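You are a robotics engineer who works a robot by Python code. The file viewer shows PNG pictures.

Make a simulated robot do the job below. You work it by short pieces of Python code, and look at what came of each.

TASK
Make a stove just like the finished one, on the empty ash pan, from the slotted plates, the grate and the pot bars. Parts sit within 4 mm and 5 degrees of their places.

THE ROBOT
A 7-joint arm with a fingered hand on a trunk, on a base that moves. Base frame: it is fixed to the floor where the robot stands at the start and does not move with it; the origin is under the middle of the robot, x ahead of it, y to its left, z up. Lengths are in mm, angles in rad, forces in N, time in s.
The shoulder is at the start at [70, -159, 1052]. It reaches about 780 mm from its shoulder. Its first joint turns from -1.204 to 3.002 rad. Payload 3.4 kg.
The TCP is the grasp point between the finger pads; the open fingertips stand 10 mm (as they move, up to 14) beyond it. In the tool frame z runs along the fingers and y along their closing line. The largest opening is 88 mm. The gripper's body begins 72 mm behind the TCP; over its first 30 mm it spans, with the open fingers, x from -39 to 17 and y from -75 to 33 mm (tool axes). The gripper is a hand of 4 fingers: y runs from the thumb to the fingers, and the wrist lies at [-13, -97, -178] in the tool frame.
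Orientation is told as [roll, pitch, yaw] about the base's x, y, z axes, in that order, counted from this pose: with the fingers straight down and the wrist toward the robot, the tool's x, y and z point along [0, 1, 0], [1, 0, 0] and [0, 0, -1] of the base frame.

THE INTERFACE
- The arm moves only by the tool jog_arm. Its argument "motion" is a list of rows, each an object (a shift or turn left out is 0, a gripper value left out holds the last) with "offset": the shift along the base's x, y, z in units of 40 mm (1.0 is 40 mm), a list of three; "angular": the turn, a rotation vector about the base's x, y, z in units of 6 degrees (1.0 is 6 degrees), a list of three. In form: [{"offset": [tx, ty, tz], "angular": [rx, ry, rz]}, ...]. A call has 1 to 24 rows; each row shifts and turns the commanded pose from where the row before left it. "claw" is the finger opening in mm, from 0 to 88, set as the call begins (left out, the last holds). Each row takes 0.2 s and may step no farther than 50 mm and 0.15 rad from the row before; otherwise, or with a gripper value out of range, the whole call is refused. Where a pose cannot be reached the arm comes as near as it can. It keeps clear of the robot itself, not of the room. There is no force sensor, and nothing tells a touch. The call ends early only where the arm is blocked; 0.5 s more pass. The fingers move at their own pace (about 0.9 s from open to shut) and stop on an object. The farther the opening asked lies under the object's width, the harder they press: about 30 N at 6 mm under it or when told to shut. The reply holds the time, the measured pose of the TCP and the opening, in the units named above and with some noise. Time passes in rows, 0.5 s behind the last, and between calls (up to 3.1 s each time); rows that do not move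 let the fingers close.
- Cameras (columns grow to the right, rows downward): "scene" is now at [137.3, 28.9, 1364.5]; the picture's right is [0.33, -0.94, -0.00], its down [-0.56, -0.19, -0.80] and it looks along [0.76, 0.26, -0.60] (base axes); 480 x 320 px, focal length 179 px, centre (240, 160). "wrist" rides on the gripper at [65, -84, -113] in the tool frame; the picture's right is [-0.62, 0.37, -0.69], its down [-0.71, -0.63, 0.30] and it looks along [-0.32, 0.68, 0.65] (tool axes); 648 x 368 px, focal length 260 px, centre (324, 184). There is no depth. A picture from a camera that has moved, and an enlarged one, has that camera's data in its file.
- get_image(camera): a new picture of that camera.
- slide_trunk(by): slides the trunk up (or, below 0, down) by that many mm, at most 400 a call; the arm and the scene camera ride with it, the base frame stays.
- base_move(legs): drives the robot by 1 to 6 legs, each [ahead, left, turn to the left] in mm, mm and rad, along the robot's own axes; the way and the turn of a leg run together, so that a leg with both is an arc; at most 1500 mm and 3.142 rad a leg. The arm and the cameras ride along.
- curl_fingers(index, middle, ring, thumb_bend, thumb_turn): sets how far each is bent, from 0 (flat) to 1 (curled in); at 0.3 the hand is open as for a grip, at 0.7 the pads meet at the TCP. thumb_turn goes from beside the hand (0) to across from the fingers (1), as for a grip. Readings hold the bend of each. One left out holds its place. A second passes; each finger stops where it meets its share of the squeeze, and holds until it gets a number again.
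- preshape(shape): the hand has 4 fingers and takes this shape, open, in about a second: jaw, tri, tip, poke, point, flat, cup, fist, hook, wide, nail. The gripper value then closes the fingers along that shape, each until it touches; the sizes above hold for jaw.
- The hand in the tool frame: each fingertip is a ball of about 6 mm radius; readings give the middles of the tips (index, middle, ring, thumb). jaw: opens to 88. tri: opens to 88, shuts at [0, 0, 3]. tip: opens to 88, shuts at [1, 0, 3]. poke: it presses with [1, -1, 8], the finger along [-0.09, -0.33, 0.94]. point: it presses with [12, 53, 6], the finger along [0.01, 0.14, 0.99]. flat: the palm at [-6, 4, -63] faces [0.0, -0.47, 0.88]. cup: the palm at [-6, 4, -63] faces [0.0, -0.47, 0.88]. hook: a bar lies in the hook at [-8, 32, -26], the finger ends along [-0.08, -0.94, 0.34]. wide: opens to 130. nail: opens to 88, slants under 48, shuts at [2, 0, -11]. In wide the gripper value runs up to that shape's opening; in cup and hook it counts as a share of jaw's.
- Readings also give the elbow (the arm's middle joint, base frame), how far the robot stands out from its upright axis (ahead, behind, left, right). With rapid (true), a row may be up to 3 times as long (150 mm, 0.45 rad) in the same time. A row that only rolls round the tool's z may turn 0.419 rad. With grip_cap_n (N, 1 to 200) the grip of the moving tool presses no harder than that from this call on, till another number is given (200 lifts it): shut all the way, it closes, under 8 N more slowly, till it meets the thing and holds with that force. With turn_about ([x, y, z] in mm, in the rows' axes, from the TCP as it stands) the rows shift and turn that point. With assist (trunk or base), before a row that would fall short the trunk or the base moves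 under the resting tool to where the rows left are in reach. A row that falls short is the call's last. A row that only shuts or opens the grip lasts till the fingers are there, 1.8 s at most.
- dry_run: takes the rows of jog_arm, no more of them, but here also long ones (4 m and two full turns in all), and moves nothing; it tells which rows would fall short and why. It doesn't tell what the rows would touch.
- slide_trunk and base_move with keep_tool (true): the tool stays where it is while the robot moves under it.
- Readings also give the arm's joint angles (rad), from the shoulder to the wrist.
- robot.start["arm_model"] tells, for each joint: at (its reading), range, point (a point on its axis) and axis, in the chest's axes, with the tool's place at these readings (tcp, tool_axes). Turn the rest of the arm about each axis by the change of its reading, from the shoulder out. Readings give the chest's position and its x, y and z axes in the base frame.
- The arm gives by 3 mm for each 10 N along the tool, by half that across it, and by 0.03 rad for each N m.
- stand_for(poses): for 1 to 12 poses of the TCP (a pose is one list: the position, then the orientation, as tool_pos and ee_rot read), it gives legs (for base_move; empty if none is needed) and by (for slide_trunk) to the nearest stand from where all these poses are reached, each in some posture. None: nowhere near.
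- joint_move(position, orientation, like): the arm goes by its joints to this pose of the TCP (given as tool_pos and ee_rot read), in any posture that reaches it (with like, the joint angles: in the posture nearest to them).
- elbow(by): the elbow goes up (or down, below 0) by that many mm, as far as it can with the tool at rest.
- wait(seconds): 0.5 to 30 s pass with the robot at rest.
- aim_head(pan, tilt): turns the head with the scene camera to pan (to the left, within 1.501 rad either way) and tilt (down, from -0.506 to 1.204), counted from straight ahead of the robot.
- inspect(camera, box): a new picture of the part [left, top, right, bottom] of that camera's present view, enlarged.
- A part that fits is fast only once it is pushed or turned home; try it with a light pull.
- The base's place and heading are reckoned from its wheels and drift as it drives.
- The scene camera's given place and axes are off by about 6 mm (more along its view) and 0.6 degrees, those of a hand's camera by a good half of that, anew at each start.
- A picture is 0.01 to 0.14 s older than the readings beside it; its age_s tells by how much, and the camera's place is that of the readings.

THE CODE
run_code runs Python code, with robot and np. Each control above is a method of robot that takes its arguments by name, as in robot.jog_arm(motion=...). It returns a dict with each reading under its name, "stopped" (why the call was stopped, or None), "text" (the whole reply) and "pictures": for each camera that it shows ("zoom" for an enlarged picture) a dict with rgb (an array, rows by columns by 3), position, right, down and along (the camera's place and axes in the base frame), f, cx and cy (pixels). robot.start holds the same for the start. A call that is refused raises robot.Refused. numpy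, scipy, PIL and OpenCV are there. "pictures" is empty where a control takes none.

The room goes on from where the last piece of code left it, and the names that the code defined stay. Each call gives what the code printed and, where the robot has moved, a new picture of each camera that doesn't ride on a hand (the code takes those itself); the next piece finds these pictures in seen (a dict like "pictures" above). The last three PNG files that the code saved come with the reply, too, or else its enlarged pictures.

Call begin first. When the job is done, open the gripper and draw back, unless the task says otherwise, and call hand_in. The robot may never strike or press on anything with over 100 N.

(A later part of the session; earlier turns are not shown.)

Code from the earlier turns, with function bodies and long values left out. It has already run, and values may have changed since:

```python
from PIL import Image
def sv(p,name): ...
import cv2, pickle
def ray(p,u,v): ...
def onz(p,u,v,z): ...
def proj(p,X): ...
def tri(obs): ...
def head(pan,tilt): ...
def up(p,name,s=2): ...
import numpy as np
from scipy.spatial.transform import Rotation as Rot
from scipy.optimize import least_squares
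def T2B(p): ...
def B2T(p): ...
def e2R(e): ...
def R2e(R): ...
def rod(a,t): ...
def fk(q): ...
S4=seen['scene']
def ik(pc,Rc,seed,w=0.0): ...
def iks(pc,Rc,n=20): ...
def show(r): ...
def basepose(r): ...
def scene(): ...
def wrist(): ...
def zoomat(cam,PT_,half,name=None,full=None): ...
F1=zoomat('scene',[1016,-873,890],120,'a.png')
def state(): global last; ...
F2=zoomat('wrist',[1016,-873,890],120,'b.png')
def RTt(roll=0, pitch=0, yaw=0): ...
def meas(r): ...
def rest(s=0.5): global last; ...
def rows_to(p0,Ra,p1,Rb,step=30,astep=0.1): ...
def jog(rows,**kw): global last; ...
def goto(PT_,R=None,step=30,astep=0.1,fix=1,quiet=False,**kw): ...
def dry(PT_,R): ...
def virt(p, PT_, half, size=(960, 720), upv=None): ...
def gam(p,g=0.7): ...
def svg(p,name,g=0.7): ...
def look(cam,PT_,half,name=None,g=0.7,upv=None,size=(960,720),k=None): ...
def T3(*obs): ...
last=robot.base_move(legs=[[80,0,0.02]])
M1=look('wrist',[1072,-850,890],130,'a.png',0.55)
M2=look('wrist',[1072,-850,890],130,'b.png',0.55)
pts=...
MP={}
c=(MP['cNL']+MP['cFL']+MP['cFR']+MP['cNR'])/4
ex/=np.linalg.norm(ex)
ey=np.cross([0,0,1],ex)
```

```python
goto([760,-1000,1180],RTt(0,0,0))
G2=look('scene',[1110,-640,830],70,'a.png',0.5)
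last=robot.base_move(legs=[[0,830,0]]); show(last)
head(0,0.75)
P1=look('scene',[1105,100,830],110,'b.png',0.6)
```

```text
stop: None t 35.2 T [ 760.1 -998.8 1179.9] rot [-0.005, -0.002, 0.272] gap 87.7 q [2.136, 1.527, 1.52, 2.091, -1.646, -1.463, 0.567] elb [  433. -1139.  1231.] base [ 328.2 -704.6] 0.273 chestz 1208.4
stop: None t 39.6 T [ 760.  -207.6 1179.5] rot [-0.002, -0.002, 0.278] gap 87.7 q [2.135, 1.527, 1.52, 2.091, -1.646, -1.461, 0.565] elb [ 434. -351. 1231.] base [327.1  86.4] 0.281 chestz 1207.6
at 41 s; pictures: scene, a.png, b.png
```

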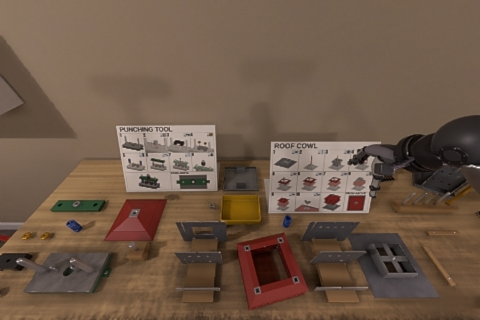

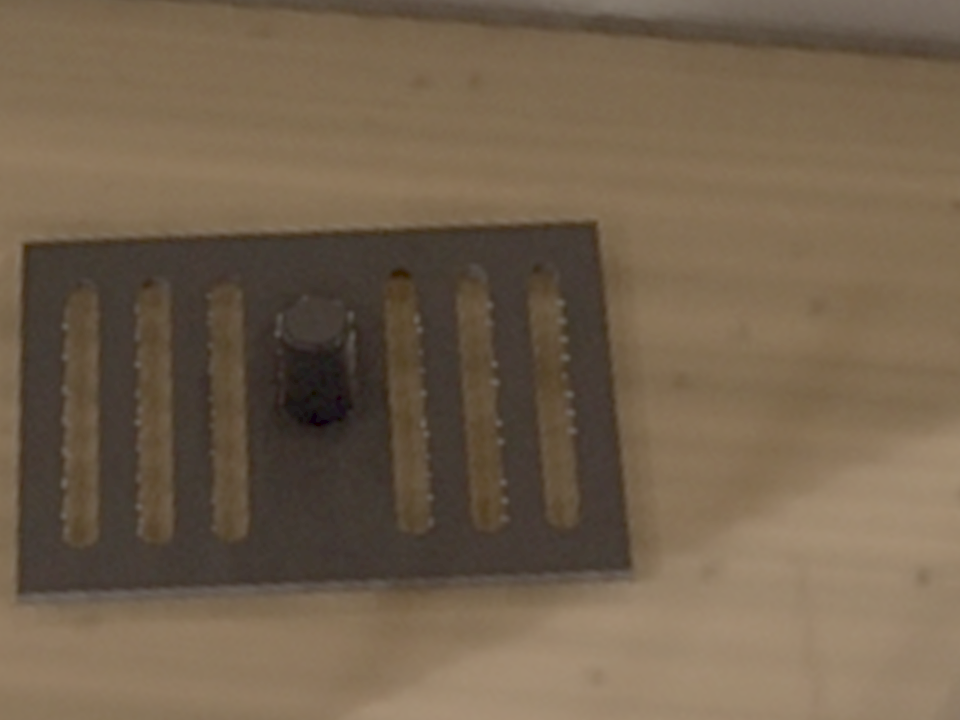

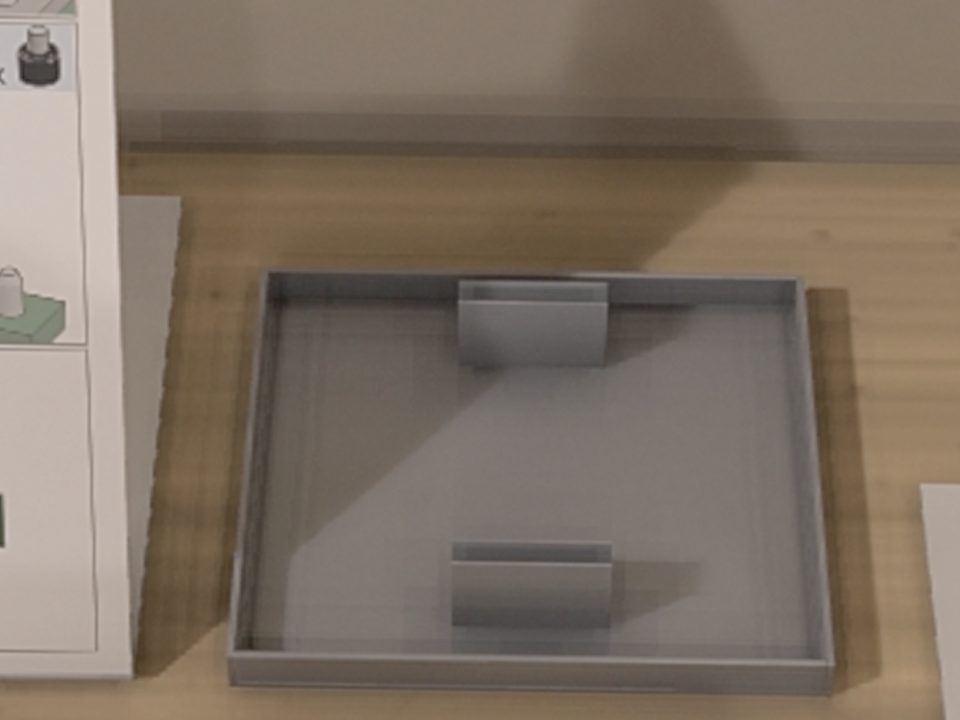

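```python
L1=look('scene',[690,215,880],150,'a.png',0.6)
R1=look('scene',[690,-215,880],150,'b.png',0.6)
```

```text
at 41 s; pictures: a.png, b.png
```

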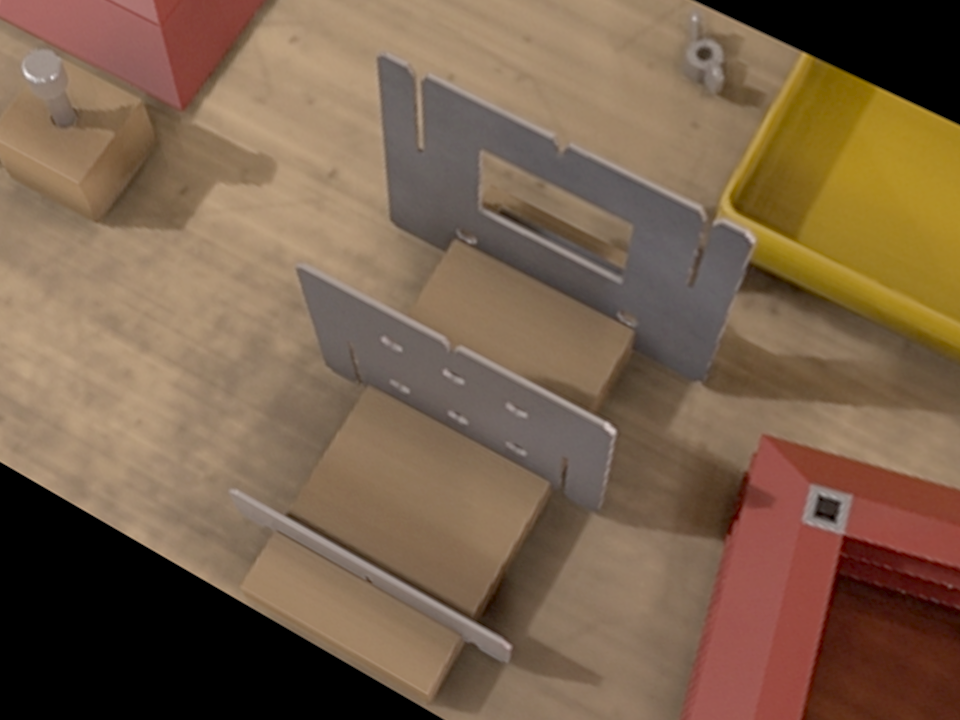

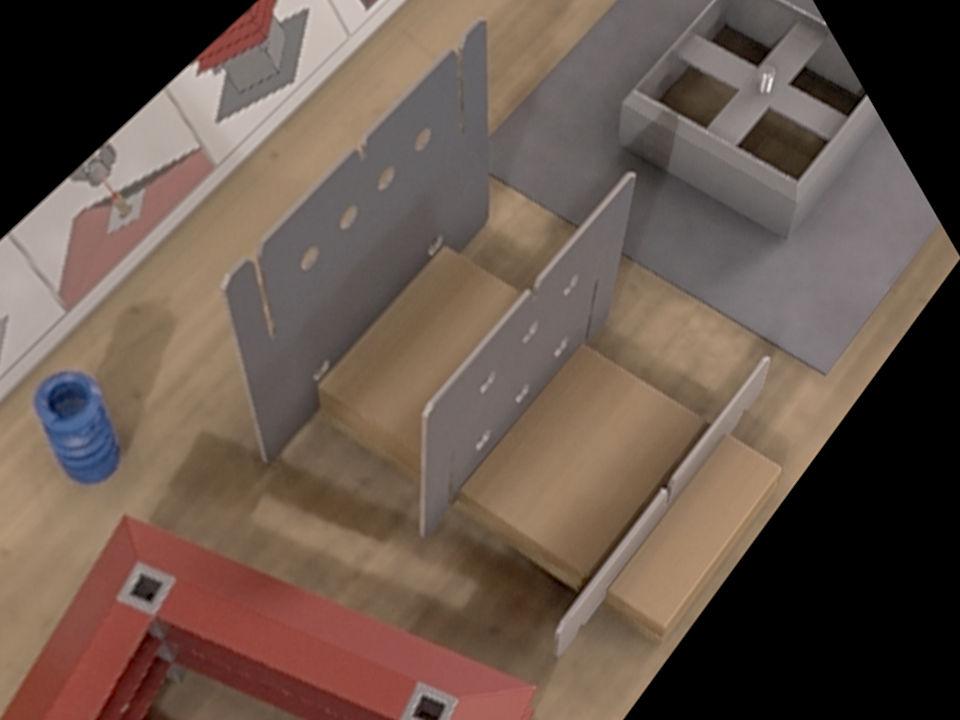

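```python
S5=scene(); up(S5,'a.png',3)
up(S4,'b.png',3)
a=[wrist() for i in range(4)]
for p in a: print(p['position'],p['along'],p['right'])
a=[scene() for i in range(4)]
for p in a: print(p['position'],p['along'],p['right'])
```

```text
[ 687.6   46.8 1291.2] [ 0.748 -0.127 -0.651] [ 0.522 -0.491  0.697]
[ 687.6   46.8 1291.2] [ 0.748 -0.127 -0.651] [ 0.522 -0.491  0.697]
[ 687.6   46.8 1291.2] [ 0.748 -0.127 -0.651] [ 0.522 -0.491  0.697]
[ 687.6   46.8 1291.2] [ 0.748 -0.127 -0.651] [ 0.522 -0.491  0.697]
[ 424.1  206.8 1510.3] [ 0.703  0.204 -0.681] [ 0.277 -0.961 -0.002]
[ 424.1  206.8 1510.3] [ 0.703  0.204 -0.681] [ 0.277 -0.961 -0.002]
[ 424.1  206.8 1510.3] [ 0.703  0.204 -0.681] [ 0.277 -0.961 -0.002]
[ 424.1  206.8 1510.3] [ 0.703  0.204 -0.681] [ 0.277 -0.961 -0.002]
at 41 s; pictures: a.png, b.png
```

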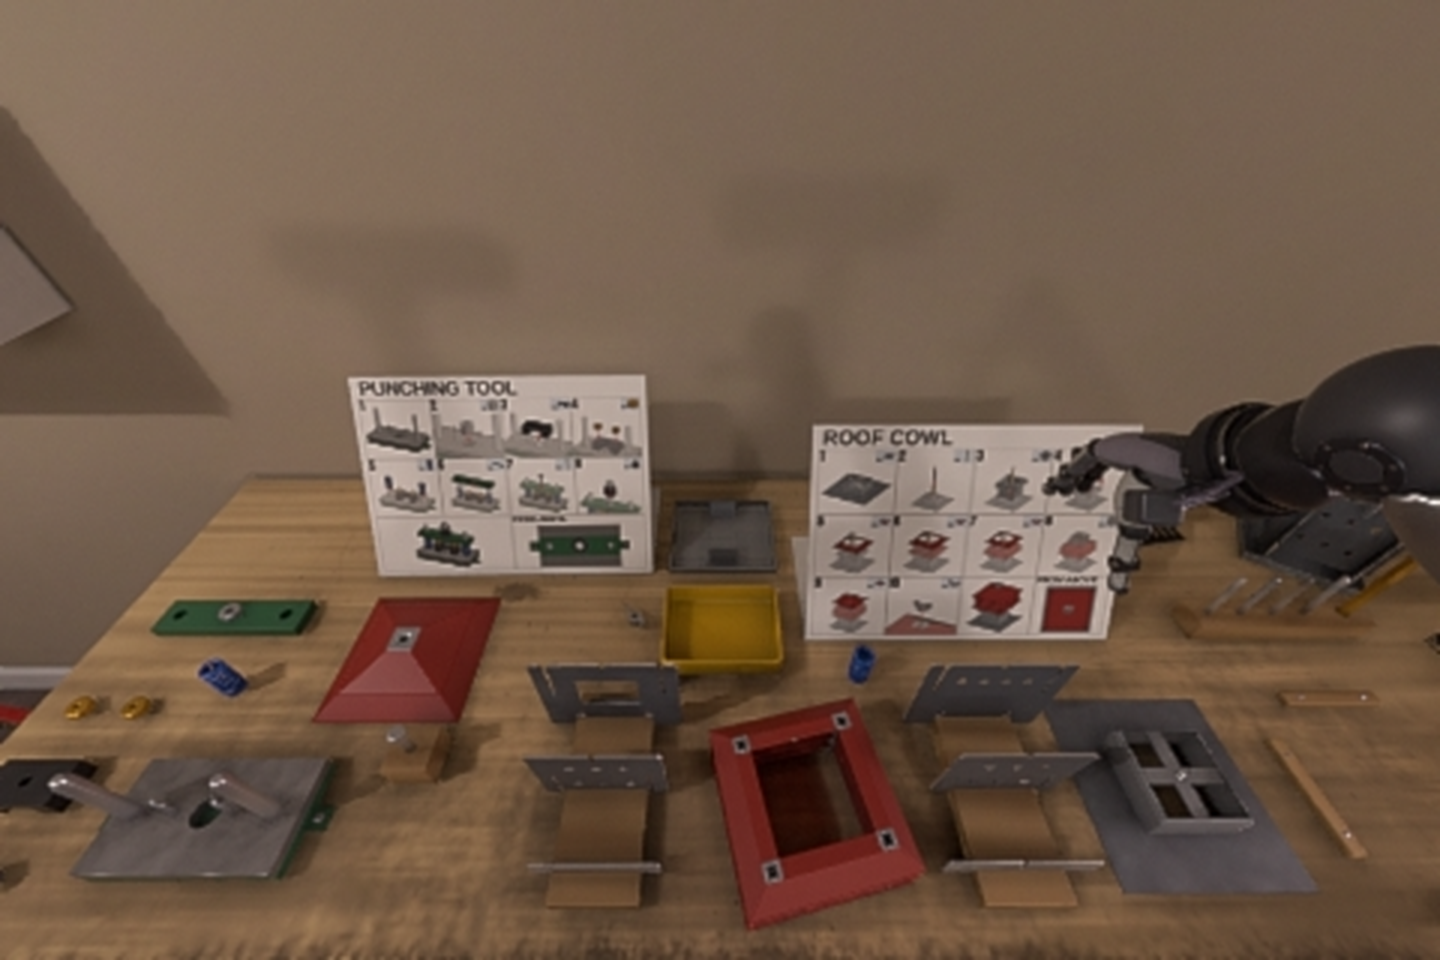

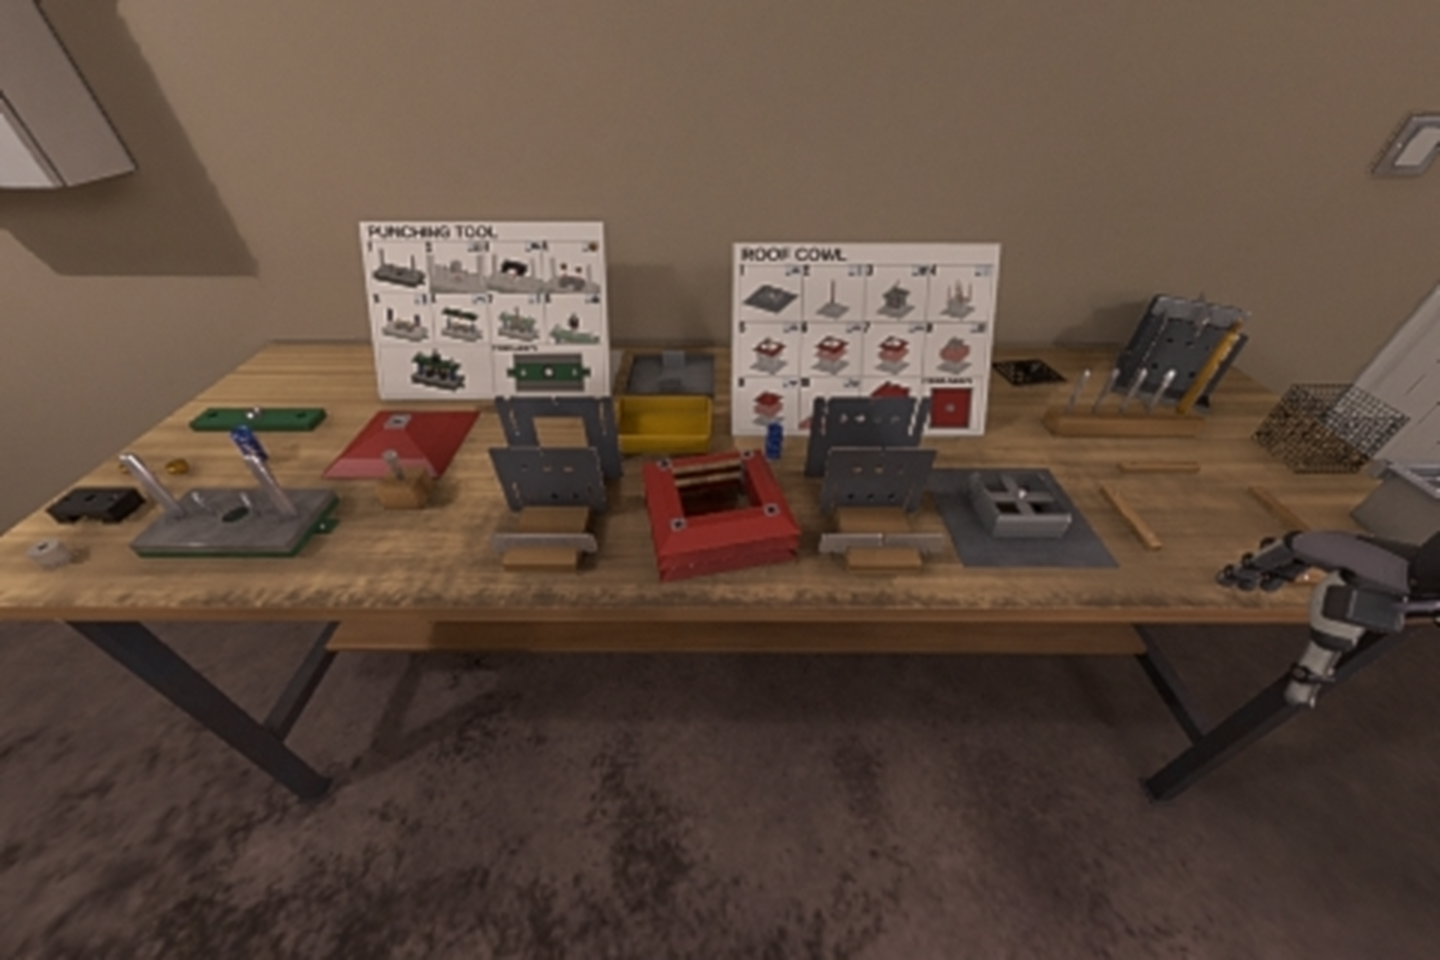

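```python
for k,(a,b) in dict(LbTR=((646,375),(604,222)),LbBR=((654,572),(611,397)),RbTL=((813,424),(733,243)),RbBL=((806,639),(732,434)),RbTR=((1143,424),(1000,243)),
  doorTL=((530,667),(497,398)),doorTR=((677,667),(614,398)),sideTL=((527,758),(489,448)),backTL=((935,667),(815,398)),panFL=((669,570),(624,396))).items():
    print(k,T3((S5,a[0]/3,a[1]/3),(S4,b[0]/3,b[1]/3)))
```

```text
LbTR (array([1117.9,  190.4, 1105.1]), [array([ 0.6, -0.1]), array([-0.5,  0.1])])
LbBR (array([966.5, 186.9, 852.5]), [array([ 0.4, -0.1]), array([-0.3,  0.1])])
RbTL (array([1005.4,  -29.5, 1104.1]), [array([ 0.2, -0.1]), array([-0.1,  0.1])])
RbBL (array([853.7, -30.2, 852.2]), [array([ 0., -0.]), array([0., 0.])])
RbTR (array([1006.6, -441.6, 1104.1]), [array([ 0.1, -0. ]), array([-0.,  0.])])
doorTL (array([739. , 281.5, 989.8]), [array([ 0.7, -0.1]), array([-0.6,  0. ])])
doorTR (array([740.3, 129.1, 988.9]), [array([ 0.7, -0.2]), array([-0.5,  0.1])])
sideTL (array([656.8, 268.7, 970. ]), [array([ 0.3, -0.1]), array([-0.2,  0. ])])
backTL (array([ 740.2, -135.5,  990.2]), [array([-0.2,  0.1]), array([ 0.2, -0.1])])
panFL (array([970.9, 164.3, 851.9]), [array([ 0.4, -0.1]), array([-0.3,  0.1])])
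at 41 s; pictures: none, as the robot has not moved
```

```python
CAL=[]
def snap():
    r=rest(); p=wrist(); p['tp']=np.array(r['tool_pos']); p['tR']=e2R(r['ee_rot']); p['cam']='wrist'; return p
poses=[([760,-200,1150],(0,0,0)),([800,-50,1150],(0,15,0)),([820,100,1150],(0,10,30)),([900,0,1160],(0,20,10)),([860,-100,1150],(0,10,60)),([800,-200,1130],(-15,10,40)),([780,-300,1130],(0,20,-20)),([850,-100,1160],(15,10,-10)),([830,60,1150],(0,0,80))]
ims=[]
for P,e in poses:
    t=dry(P,RTt(*e))
    if not t.startswith('every'): print(P,e,t); continue
    goto(P,RTt(*e),fix=0); p=snap(); CAL.append(p); ims.append(np.asarray(p['rgb']))
while len(ims)<9: ims.append(ims[0]*0)
Image.fromarray(np.vstack([np.hstack(ims[i*3:i*3+3]) for i in range(3)]).astype(np.uint8)).save('a.png')
for p in CAL: print(p['tR'].T@(p['position']-p['tp']),p['tR'].T@p['along'],p['tR'].T@p['right'])
```

```text
stop: None t 41.8 T [ 760.1 -199.5 1148.5] rot [-0.004, -0.002, 0.278] gap 87.7 q [2.096, 1.562, 1.47, 2.157, -1.703, -1.389, 0.606] elb [ 429. -351. 1221.] base [327.2  86.4] 0.281 chestz 1207.6
stop: None t 44.0 T [ 799.6  -53.9 1150. ] rot [0.002, 0.267, 0.275] gap 87.7 q [2.056, 0.948, 1.442, 1.887, -1.527, -1.511, 0.941] elb [ 564. -282. 1292.] base [327.1  86.3] 0.281 chestz 1206.6
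stop: None t 46.4 T [ 819.1  100.9 1151.6] rot [0.001, 0.171, 0.794] gap 87.7 q [1.969, 0.571, 1.517, 1.731, -1.51, -1.302, 0.681] elb [ 628. -199. 1302.] base [327.1  86.3] 0.281 chestz 1209.0
stop: None t 48.4 T [ 899.4    1.3 1157.6] rot [0.002, 0.35, 0.455] gap 87.7 q [1.944, 0.518, 1.463, 1.229, -1.443, -1.497, 0.539] elb [ 640. -185. 1299.] base [327.1  86.3] 0.281 chestz 1206.8
stop: None t 51.3 T [ 858.6  -99.9 1153.8] rot [-0.006, 0.176, 1.319] gap 87.7 q [1.843, 0.932, 1.616, 1.445, -1.222, -1.435, -0.487] elb [ 582. -278. 1262.] base [327.1  86.3] 0.281 chestz 1208.8
stop: None t 53.3 T [ 799.6 -197.6 1128. ] rot [-0.259, 0.174, 0.974] gap 87.7 q [1.922, 1.374, 1.546, 1.92, -1.546, -1.34, -0.236] elb [ 477. -337. 1234.] base [327.2  86.4] 0.281 chestz 1205.4
stop: None t 56.9 T [ 780.4 -302.4 1130.6] rot [-0.002, 0.349, -0.074] gap 87.7 q [1.958, 1.393, 1.496, 1.628, -1.653, -1.627, 0.571] elb [ 473. -340. 1242.] base [327.1  86.3] 0.281 chestz 1214.4
stop: None t 59.5 T [ 854.9  -99.9 1160.3] rot [0.26, 0.179, 0.102] gap 87.7 q [1.908, 1.091, 1.555, 1.766, -1.587, -1.344, 0.984] elb [ 546. -307. 1266.] base [327.1  86.3] 0.281 chestz 1216.8
stop: None t 64.0 T [ 826.9   60.9 1150.3] rot [0.001, -0.001, 1.669] gap 87.7 q [1.74, 0.73, 1.714, 1.585, -1.126, -1.255, -0.515] elb [ 623. -238. 1251.] base [327.1  86.3] 0.281 chestz 1209.4
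[  66.018  -85.109 -113.235] [-0.325  0.683  0.654] [-0.619  0.37  -0.693]
[  67.282  -86.199 -110.648] [-0.327  0.683  0.653] [-0.618  0.368 -0.694]
[  66.788  -85.304 -111.241] [-0.325  0.683  0.654] [-0.62   0.368 -0.693]
[  66.313  -84.267 -113.31 ] [-0.326  0.684  0.653] [-0.62   0.367 -0.693]
[  66.001  -84.128 -112.703] [-0.324  0.684  0.654] [-0.621  0.367 -0.692]
[  66.469  -83.549 -112.785] [-0.324  0.683  0.655] [-0.619  0.37  -0.693]
[  66.316  -83.072 -111.289] [-0.325  0.684  0.653] [-0.62   0.368 -0.693]
[  65.684  -86.323 -110.807] [-0.323  0.682  0.656] [-0.622  0.369 -0.691]
[  66.373  -82.707 -111.316] [-0.324  0.684  0.653] [-0.619  0.368 -0.693]
at 65 s; pictures: scene, a.png
```

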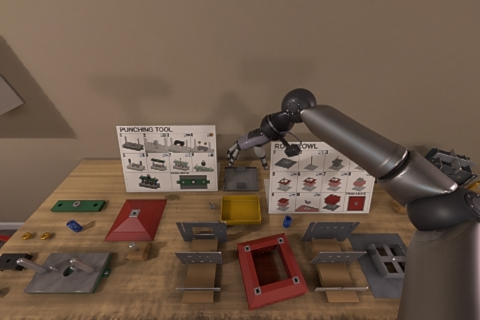

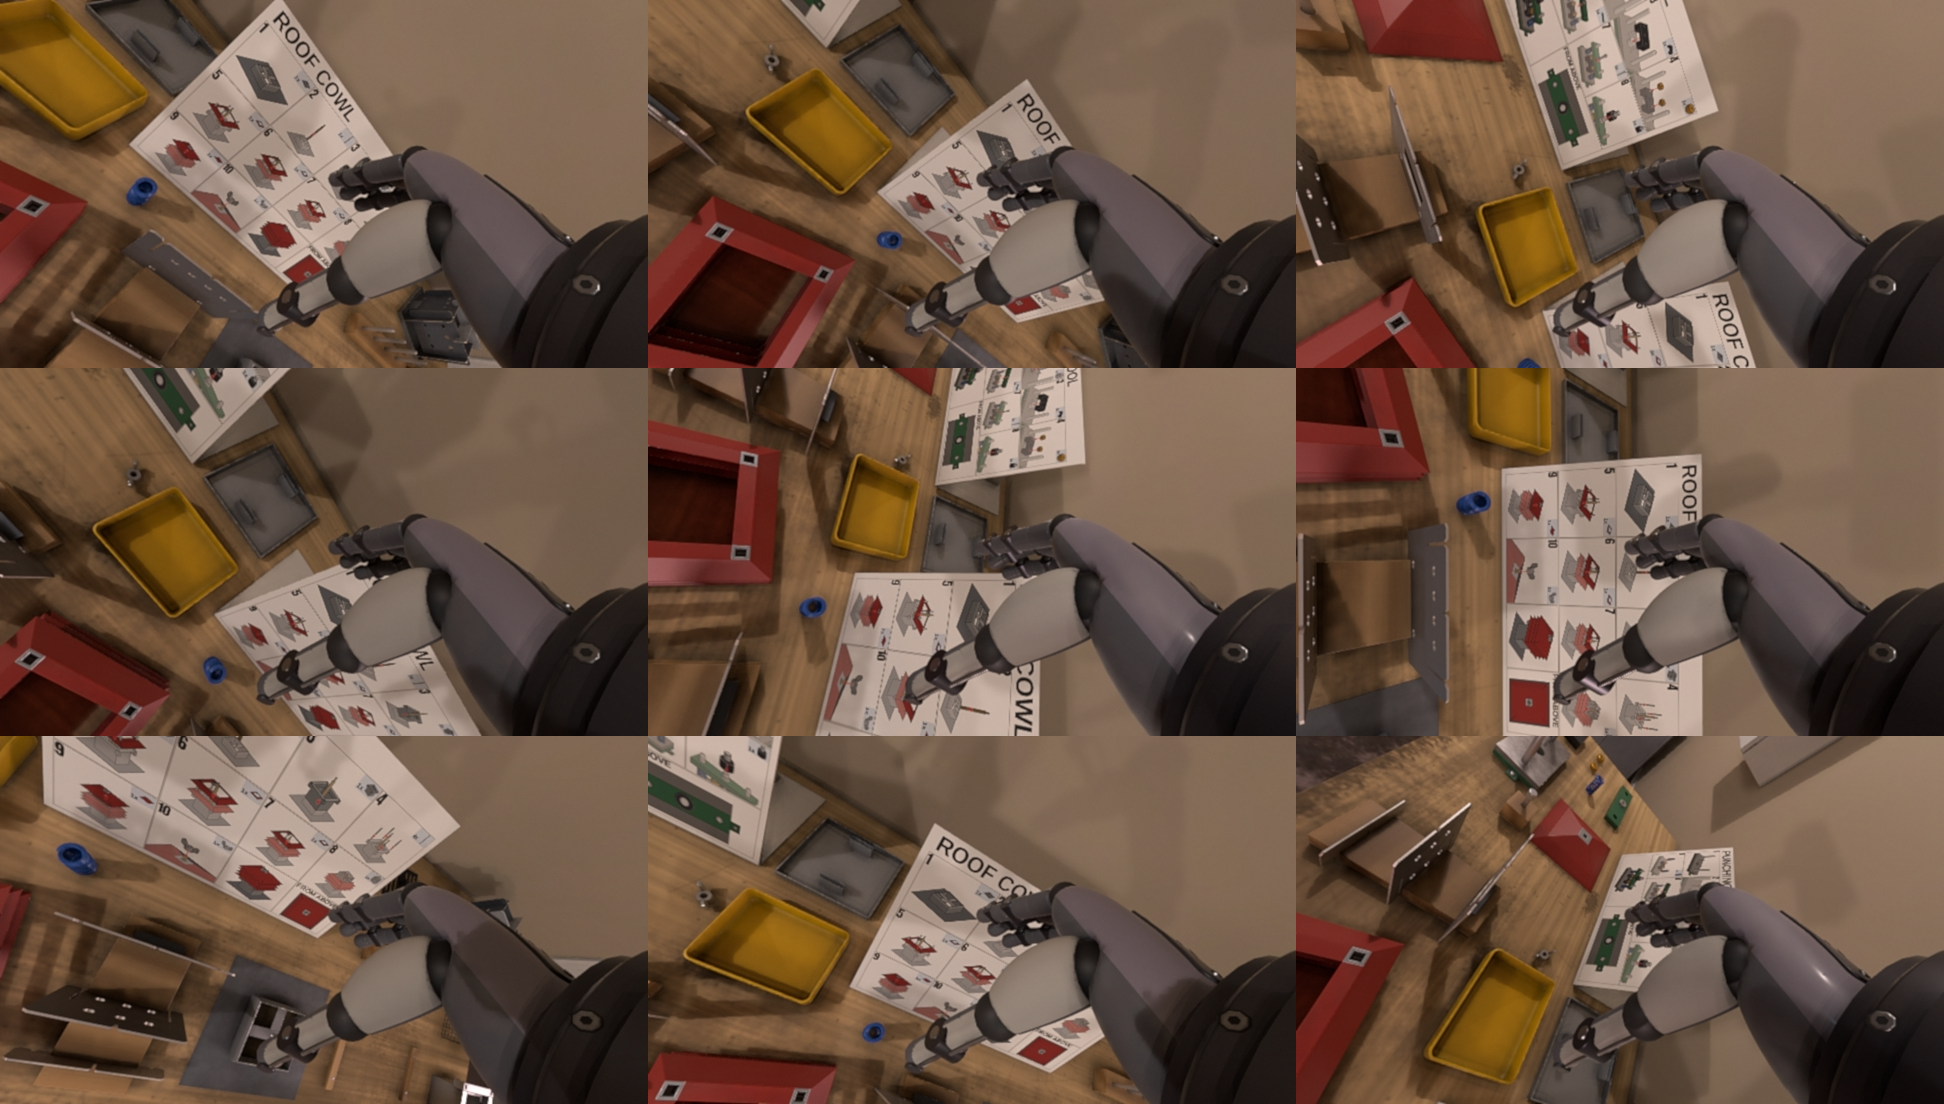

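```python
for P,e in [([860,180,1150],(0,0,125))]:
    t=dry(P,RTt(*e)); print(t)
    if t.startswith('every'):
        goto(P,RTt(*e),fix=0); CAL.append(snap())
        B1=look('wrist',[730,200,900],120,'a.png',0.5)
for P,e in [([860,0,1150],(0,10,30)),([880,-200,1150],(0,35,-20))]:
    t=dry(P,RTt(*e)); print(t)
    if t.startswith('every'):
        goto(P,RTt(*e),fix=0); CAL.append(snap())
up(CAL[-1],'c.png',2)
B2=look('wrist',[740,-200,900],120,'b.png',0.5)
```

```text
every row is in reach
fingertips at the last pose, as now bent (base frame): [[737.0, 435.0, 1147.0], [745.0, 446.0, 1146.0], [754.0, 457.0, 1149.0], [817.0, 376.0, 1148.0]]
stop: None t 66.7 T [ 859.5  179.3 1151.2] rot [-0.004, 0.002, 2.462] gap 87.7 q [1.747, -0.08, 1.742, 0.471, -0.969, -1.778, -1.475] elb [ 666.  -21. 1264.] base [327.1  86.3] 0.281 chestz 1211.3
every row is in reach
fingertips at the last pose, as now bent (base frame): [[856.0, 272.0, 1138.0], [867.0, 263.0, 1137.0], [877.0, 254.0, 1140.0], [792.0, 199.0, 1156.0]]
stop: None t 71.1 T [ 859.1   -0.7 1149.7] rot [0.004, 0.166, 0.796] gap 87.7 q [1.927, 0.782, 1.503, 1.651, -1.477, -1.285, 0.38] elb [ 603. -249. 1286.] base [327.1  86.3] 0.281 chestz 1211.9
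every row is in reach
fingertips at the last pose, as now bent (base frame): [[940.0, 50.0, 1118.0], [939.0, 36.0, 1117.0], [940.0, 22.0, 1119.0], [860.0, 51.0, 1176.0]]
stop: None t 74.2 T [ 879.5 -198.  1146.6] rot [0.004, 0.62, -0.073] gap 87.7 q [1.929, 0.75, 1.37, 0.942, -1.4, -1.735, 0.538] elb [ 611. -244. 1290.] base [327.1  86.3] 0.281 chestz 1214.7
at 75 s; pictures: scene, a.png, c.png, b.png
```

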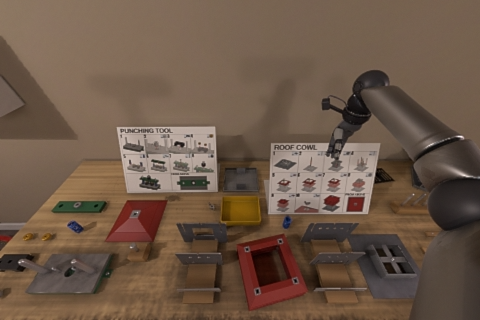

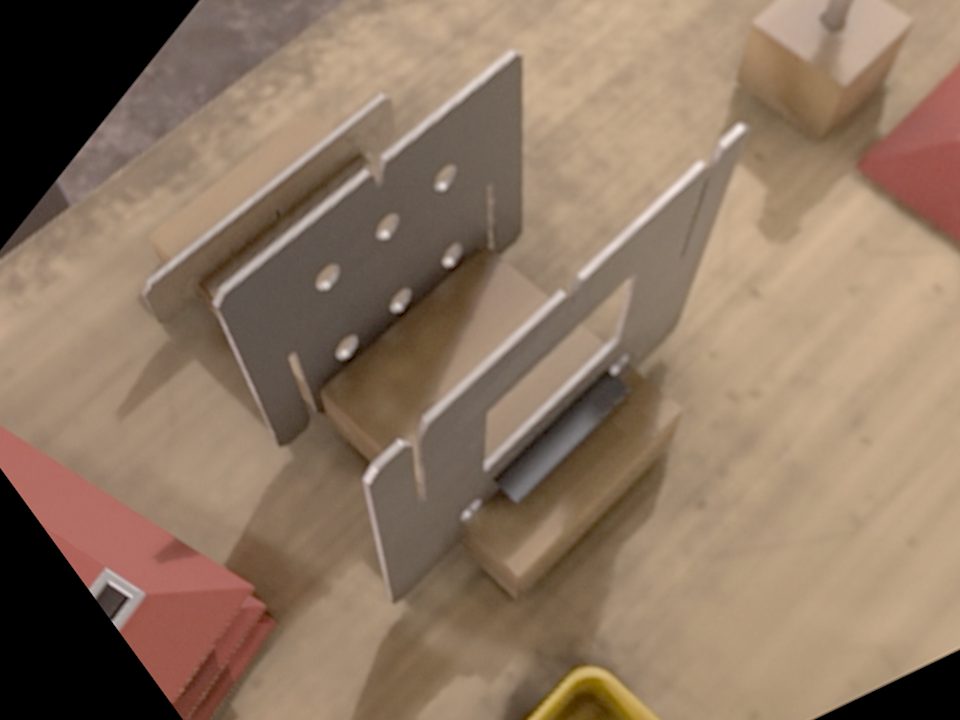

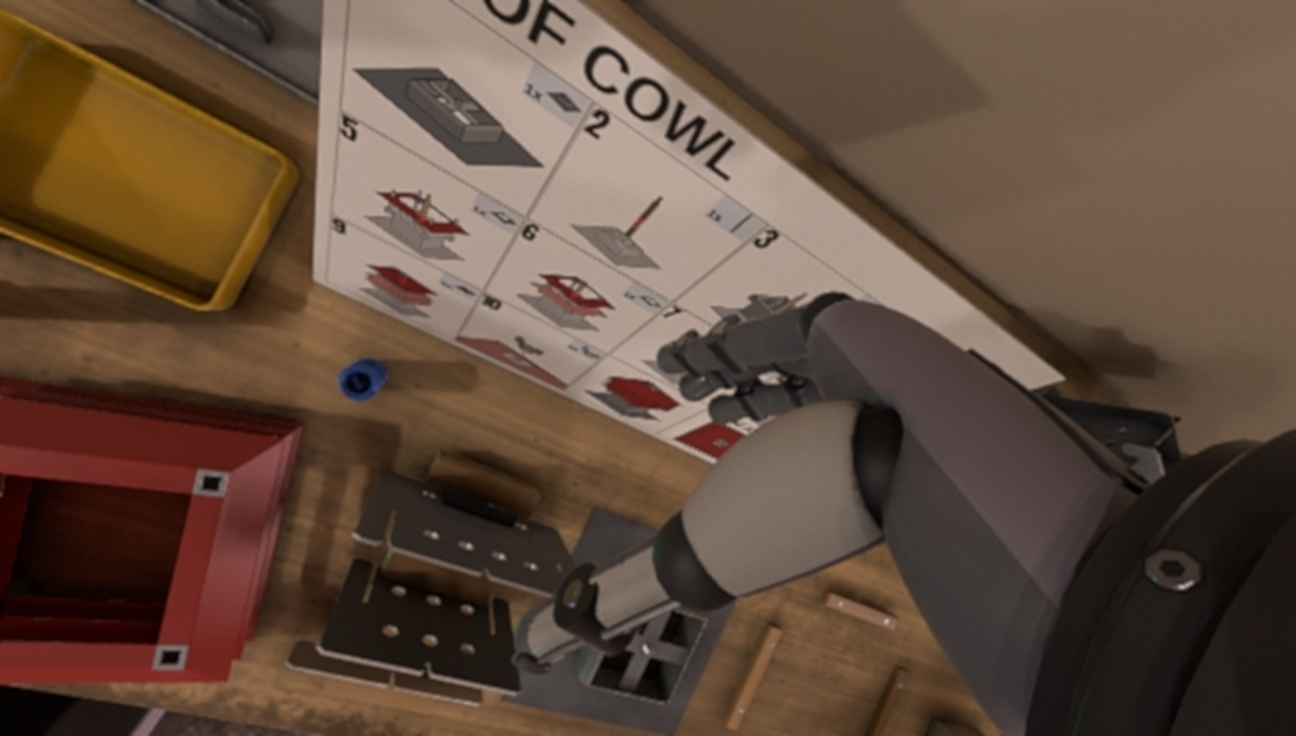

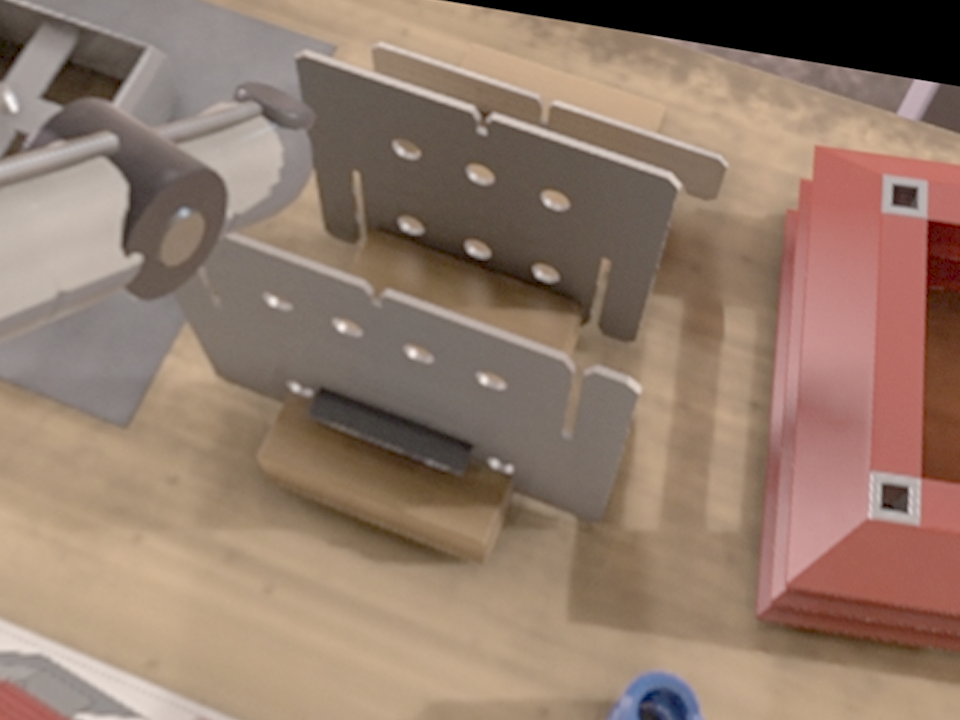

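```python
for P,e in [([800,-250,1200],(0,-10,20)),([720,-150,1100],(0,0,10)),([740,-330,1180],(0,0,30))]:
    t=dry(P,RTt(*e))
    if t.startswith('every'):
        goto(P,RTt(*e),fix=0); CAL.append(snap())
    else: print(t)
goto([700,-380,1180],RTt(0,0,0),fix=0)
SC=[]
for pan,tilt in [(0,0.75),(0.35,0.9),(-0.25,0.55),(0.1,1.1)]:
    head(pan,tilt); rest(); full=scene()
    for PT_,h in [([1000,350,950],260),([900,-200,950],260),([750,50,860],260)]:
        z=zoomat('scene',PT_,h,full=full); z['cam']='scene'; z['grp']=(pan,tilt); SC.append(z)
head(0,0.75)
hm=np.full((368,648),255,np.uint8)
cv2.fillPoly(hm,[np.array([[245,345],[250,300],[320,255],[335,215],[320,165],[410,135],[520,180],[648,205],[648,368],[480,368],[440,290],[340,320],[280,345]])],0)
sift=cv2.SIFT_create(contrastThreshold=0.015)
def feats(p):
    g=cv2.cvtColor(gam(p,0.7),cv2.COLOR_RGB2GRAY); g=cv2.resize(g,None,fx=2,fy=2,interpolation=cv2.INTER_CUBIC)
    m=cv2.resize(hm,None,fx=2,fy=2) if (p['cam']=='wrist' and p['f']<300) else None
    k,d=sift.detectAndCompute(g,m)
    # continuous pixel coords (0 at the left edge of the picture)
    p['kp']=(np.array([x.pt for x in k])+0.5-0.25)/2; d=np.sqrt(d/d.sum(1,keepdims=True)); p['des']=d.astype(np.float32)
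ALL=CAL+SC
for p in ALL: feats(p)
print([len(p['kp']) for p in ALL])
```

```text
stop: None t 77.6 T [ 798.9 -249.5 1202.5] rot [-0.005, -0.179, 0.627] gap 87.7 q [2.122, 1.567, 1.489, 1.827, -1.401, -1.203, -0.054] elb [ 425. -353. 1230.] base [327.1  86.3] 0.281 chestz 1215.3
stop: None t 80.6 T [ 721.2 -150.8 1096. ] rot [0.004, 0.003, 0.447] gap 87.7 q [2.03, 1.667, 1.374, 2.398, -1.763, -1.241, 0.611] elb [ 400. -353. 1211.] base [327.1  86.3] 0.281 chestz 1215.3
stop: None t 83.1 T [ 741.2 -331.9 1182.9] rot [0.001, -0.005, 0.803] gap 87.7 q [2.176, 1.639, 1.478, 1.609, -1.267, -1.511, -0.478] elb [ 410. -352. 1221.] base [327.1  86.3] 0.281 chestz 1215.3
stop: None t 85.7 T [ 700.  -378.3 1180.2] rot [-0.004, 0.001, 0.272] gap 87.7 q [2.199, 1.826, 1.56, 1.789, -1.581, -1.545, -0.031] elb [ 367. -349. 1189.] base [327.1  86.3] 0.281 chestz 1215.3
[1415, 1162, 1503, 1167, 1525, 1253, 1629, 1188, 1295, 1854, 1322, 1511, 1574, 1395, 1517, 2332, 2651, 2729, 3726, 3555, 3552, 2778, 3210, 3672, 2960, 3368, 3317]
at 94 s; pictures: scene, 166_zoom.png, 167_zoom.png, 168_zoom.png
```

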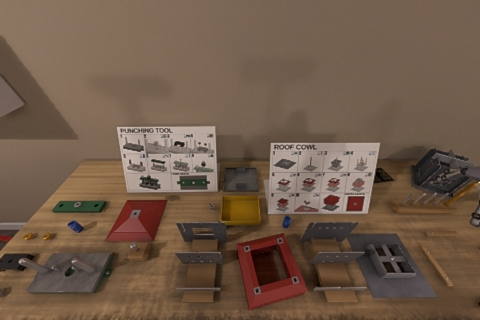

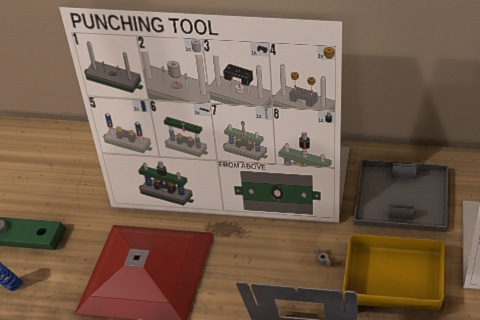

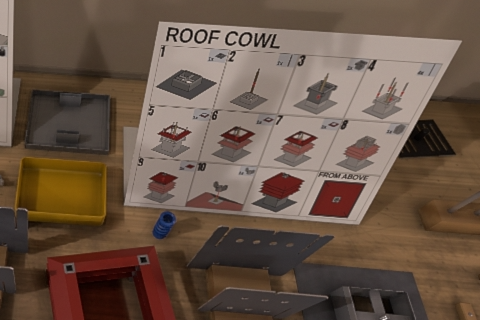

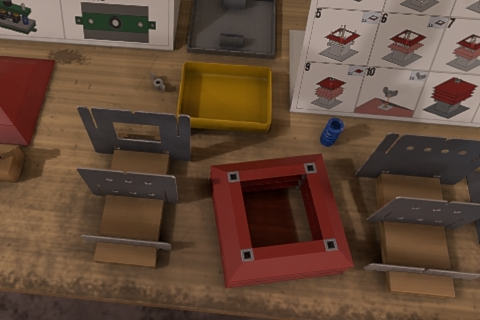

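```python
import time
from scipy.sparse import lil_matrix
def camR(p):
    M=np.array([p['right'],p['down'],p['along']],float).T; U_,_,Vt=np.linalg.svd(M); return U_@Vt
def dirs(p,uv):
    d=np.c_[(uv[:,0]-p['cx'])/p['f'],(uv[:,1]-p['cy'])/p['f'],np.ones(len(uv))]@camR(p).T
    return d/np.linalg.norm(d,axis=1)[:,None]
bf=cv2.BFMatcher()
def match(p,q,tol=0.03,ratio=0.8):
    m=bf.knnMatch(p['des'],q['des'],k=2)
    m=np.array([(a.queryIdx,a.trainIdx) for a,b in m if a.distance<ratio*b.distance])
    if len(m)<5: return np.zeros((0,2),int)
    b=np.array(q['position'],float)-p['position']
    d1=dirs(p,p['kp'][m[:,0]]);d2=dirs(q,q['kp'][m[:,1]])
    if np.linalg.norm(b)<80:
        return m[np.linalg.norm(d1-d2,axis=1)<0.12]
    n=np.cross(d1,d2);nn=np.linalg.norm(n,axis=1)+1e-9
    gap=np.abs(n@b)/nn; t1=np.einsum('ij,ij->i',np.cross(b,d2),n)/nn**2
    X=p['position']+d1*t1[:,None]
    ok=(gap<tol*t1)&(t1>100)&(X[:,2]>780)&(X[:,2]<1130)&(B2T(X)[:,0]<1270)&(B2T(X)[:,0]>500)
    return m[ok]
t0=time.time()
par={}
def find(a):
    while par.setdefault(a,a)!=a: par[a]=par[par[a]]; a=par[a]
    return a
cnt=0
for i in range(len(ALL)):
    for j in range(i+1,len(ALL)):
        if ALL[i]['cam']=='scene' and ALL[j]['cam']=='scene' and ALL[i]['grp']==ALL[j]['grp']: continue
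        for a,b in match(ALL[i],ALL[j],ratio=0.75): par[find((i,a))]=find((j,b)); cnt+=1
tr={}
for k in list(par): tr.setdefault(find(k),[]).append(k)
tracks=[]
for t in tr.values():
    ids=[i for i,_ in t]
    if len(set(ids))<len(ids) or len(t)<3: continue
    pos=np.array([ALL[i]['position'] for i in ids]);
    if np.ptp(pos,axis=0).max()<80: continue
    X,e=tri([(ALL[i],*ALL[i]['kp'][a]) for i,a in t])
    e=np.array([np.linalg.norm(x)/ALL[i]['f'] for x,(i,a) in zip(e,t)])
    if e.max()<0.035: tracks.append((X,t))
print(cnt,len(tracks),sum(len(t) for _,t in tracks),time.time()-t0)
print(np.bincount([i for _,t in tracks for i,a in t]))
```

```text
42613 1683 10276 53.24589467048645
[397 310 490 288 425 370 284 330 158 161 453 209 447 359 329 320 525 465
 307 545 379 361 468 666 331 539 360]
at 94 s; pictures: none, as the robot has not moved
```

```python
import scipy.sparse as sp, scipy.sparse.linalg as spl
grp={}; gi=[]
for i,p in enumerate(ALL):
    key=i if p['cam']=='wrist' else p['grp']; gi.append(grp.setdefault(key,len(grp)))
gi=np.array(gi); NG=len(grp)
G0R=np.array([camR(ALL[list(gi).index(g)]) for g in range(NG)]); G0p=np.array([ALL[list(gi).index(g)]['position'] for g in range(NG)],float)
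oi=np.array([i for _,t in tracks for i,a in t]); op=np.array([k for k,(_,t) in enumerate(tracks) for _ in t])
ouv=np.array([ALL[i]['kp'][a] for _,t in tracks for i,a in t]); of=np.array([ALL[i]['f'] for i in oi]); oc=np.array([[ALL[i]['cx'],ALL[i]['cy']] for i in oi]); og=gi[oi]
def skew(v):
    S=np.zeros(v.shape[:-1]+(3,3)); S[...,0,1]=-v[...,2];S[...,0,2]=v[...,1];S[...,1,0]=v[...,2];S[...,1,2]=-v[...,0];S[...,2,0]=-v[...,1];S[...,2,1]=v[...,0]; return S
def ba(it=25):
    X=np.array([x for x,_ in tracks]); GR=G0R.copy(); Gp=G0p.copy(); NP=len(X); n=len(oi)
    for k in range(it):
        xc=np.einsum('nji,nj->ni',GR[og],X[op]-Gp[og]); res=of[:,None]*xc[:,:2]/xc[:,2:]+oc-ouv
        e=np.linalg.norm(res,axis=1); s=max(0.5,4*0.7**k); w=1/np.sqrt(1+(e/s)**2)/0.4
        Jp=np.zeros((n,2,3)); Jp[:,0,0]=Jp[:,1,1]=of/xc[:,2]; Jp[:,:,2]=-of[:,None]*xc[:,:2]/xc[:,2:]**2; Jp*=w[:,None,None]
        JX=Jp@GR[og].transpose(0,2,1); Jr=Jp@skew(xc); Jt=-Jp
        rows=np.repeat(np.arange(2*n),9); cols=np.concatenate([np.repeat((op[:,None]*3+np.arange(3))[:,None],2,1),np.repeat((3*NP+og[:,None]*6+np.arange(6))[:,None],2,1)],2).ravel()
        J=sp.csr_matrix((np.concatenate([JX,Jr,Jt],2).ravel(),(rows,cols)),shape=(2*n,3*NP+6*NG))
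        dr=Rot.from_matrix(G0R.transpose(0,2,1)@GR).as_rotvec(); dt=np.einsum('nji,nj->ni',G0R,Gp-G0p)
        pw=np.r_[np.full(3*NP,1e-6),np.tile([1/0.01**2]*3+[1/5**2]*3,NG)]; pr=np.r_[np.zeros(3*NP),np.c_[dr,dt].ravel()]
        d=-spl.spsolve((J.T@J+sp.diags(pw)).tocsc(),J.T@(res*w[:,None]).ravel()+pw*pr)
        X+=d[:3*NP].reshape(-1,3); dc=d[3*NP:].reshape(-1,6); Gp+=np.einsum('nij,nj->ni',GR,dc[:,3:]); GR=GR@Rot.from_rotvec(dc[:,:3]).as_matrix()
    return X,GR,Gp,e,dr,dt
t0=time.time(); BX,GR,Gp,be,dr,dt=ba(); print(time.time()-t0,np.median(be),np.mean(be<1))
for g in range(NG): print(g,(dr[g]*1000).round(1),dt[g].round(1),np.median(be[og==g]).round(2))
def fit(mode):
    nw=len(CAL)
    def f(x):
        Rs=Rot.from_rotvec(x[:3]).as_matrix(); out=[]
        for g in range(nw):
            Rt_=Rs@GR[g]; pt=(1+x[6])*Rs@(Gp[g]-Gp[:nw].mean(0))+Gp[:nw].mean(0)+x[3:6]
            if mode=='given': Rb,pb=G0R[g],G0p[g]
            else: Rb=CAL[g]['tR']@CR; pb=CAL[g]['tp']+CAL[g]['tR']@Cp
            out+=list(Rot.from_matrix((Rb@Rot.from_rotvec(x[7:10]).as_matrix()).T@Rt_).as_rotvec()*500)+list(pt-pb-Rb@x[10:13])
        return np.array(out)
    s=least_squares(f,np.zeros(13)); r=s.fun.reshape(-1,6); print(mode,s.x.round(4),'rms mrad',r[:,:3].std(0)*2,'mm',r[:,3:].std(0)); return s.x,r
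CR=Rot.from_matrix([p['tR'].T@camR(p) for p in CAL]).mean().as_matrix(); Cp=np.mean([p['tR'].T@(p['position']-p['tp']) for p in CAL],0)
xg,rg=fit('given'); xt,rt_=fit('tool')
```

```text
9.663905620574951 0.2093001396366469 0.9194239003503308
0 [ 1.4 -1.7 -0.3] [-0.   2.1 -1.6] 0.23
1 [ 2.1 -3.1  1.8] [ 0.6 -3.5 -2.9] 0.28
2 [ 3.4 -1.6 -0.2] [-0.3 -5.5 -2.7] 0.18
3 [-0.2 -2.9 -0.1] [ 0.9 -5.8 -0.6] 0.24
4 [ 1.3 -2.8  0.8] [-0.4  0.6 -1.9] 0.22
5 [ 0.6 -1.9  1.8] [-3.   2.6 -2.3] 0.21
6 [ 0.3 -2.4  0.8] [ 2.7 -0.6 -0.5] 0.19
7 [3.7 0.1 0.5] [ 2.1 -3.  -1.8] 0.21
8 [ 0.5 -1.   1.3] [ 0.1 -0.4 -3.1] 0.32
9 [-2.2 -0.9  0.2] [ 1.1  0.5 -2.3] 0.18
10 [ 0.5 -1.8  0.1] [ 0.3 -4.2 -1.9] 0.18
11 [ 0.3 -4.2 -0.4] [ 3.7 -3.7 -1.5] 0.25
12 [1.1 0.3 0.3] [ 0.4  2.9 -4.2] 0.19
13 [ 1.6 -2.  -0.1] [-2.5  0.5 -2.6] 0.23
14 [-1.3 -1.2  1.4] [-0.2  4.9 -5.2] 0.22
15 [-3.7  1.1 -2.8] [0.6 1.5 6.3] 0.19
16 [-2.7  0.3 -2.5] [-2.5  2.4  7.8] 0.2
17 [-3.1  2.  -3.9] [2.8 0.1 5.6] 0.22
18 [-2.7 -0.5 -2.2] [-0.5  5.8  7.8] 0.22
given [-0.001  0.     0.004 -1.268  1.557  0.568 -0.023  0.003 -0.003 -0.003
 -0.626 -2.189 -3.02 ] rms mrad [1.385 0.806 0.891] mm [0.45  0.675 0.662]
tool [-0.001 -0.001  0.001 -0.392  0.33   2.396 -0.023  0.001 -0.001 -0.001
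  1.261 -1.642 -4.092] rms mrad [1.154 0.817 1.07 ] mm [0.672 0.609 0.4  ]
at 94 s; pictures: none, as the robot has not moved
```

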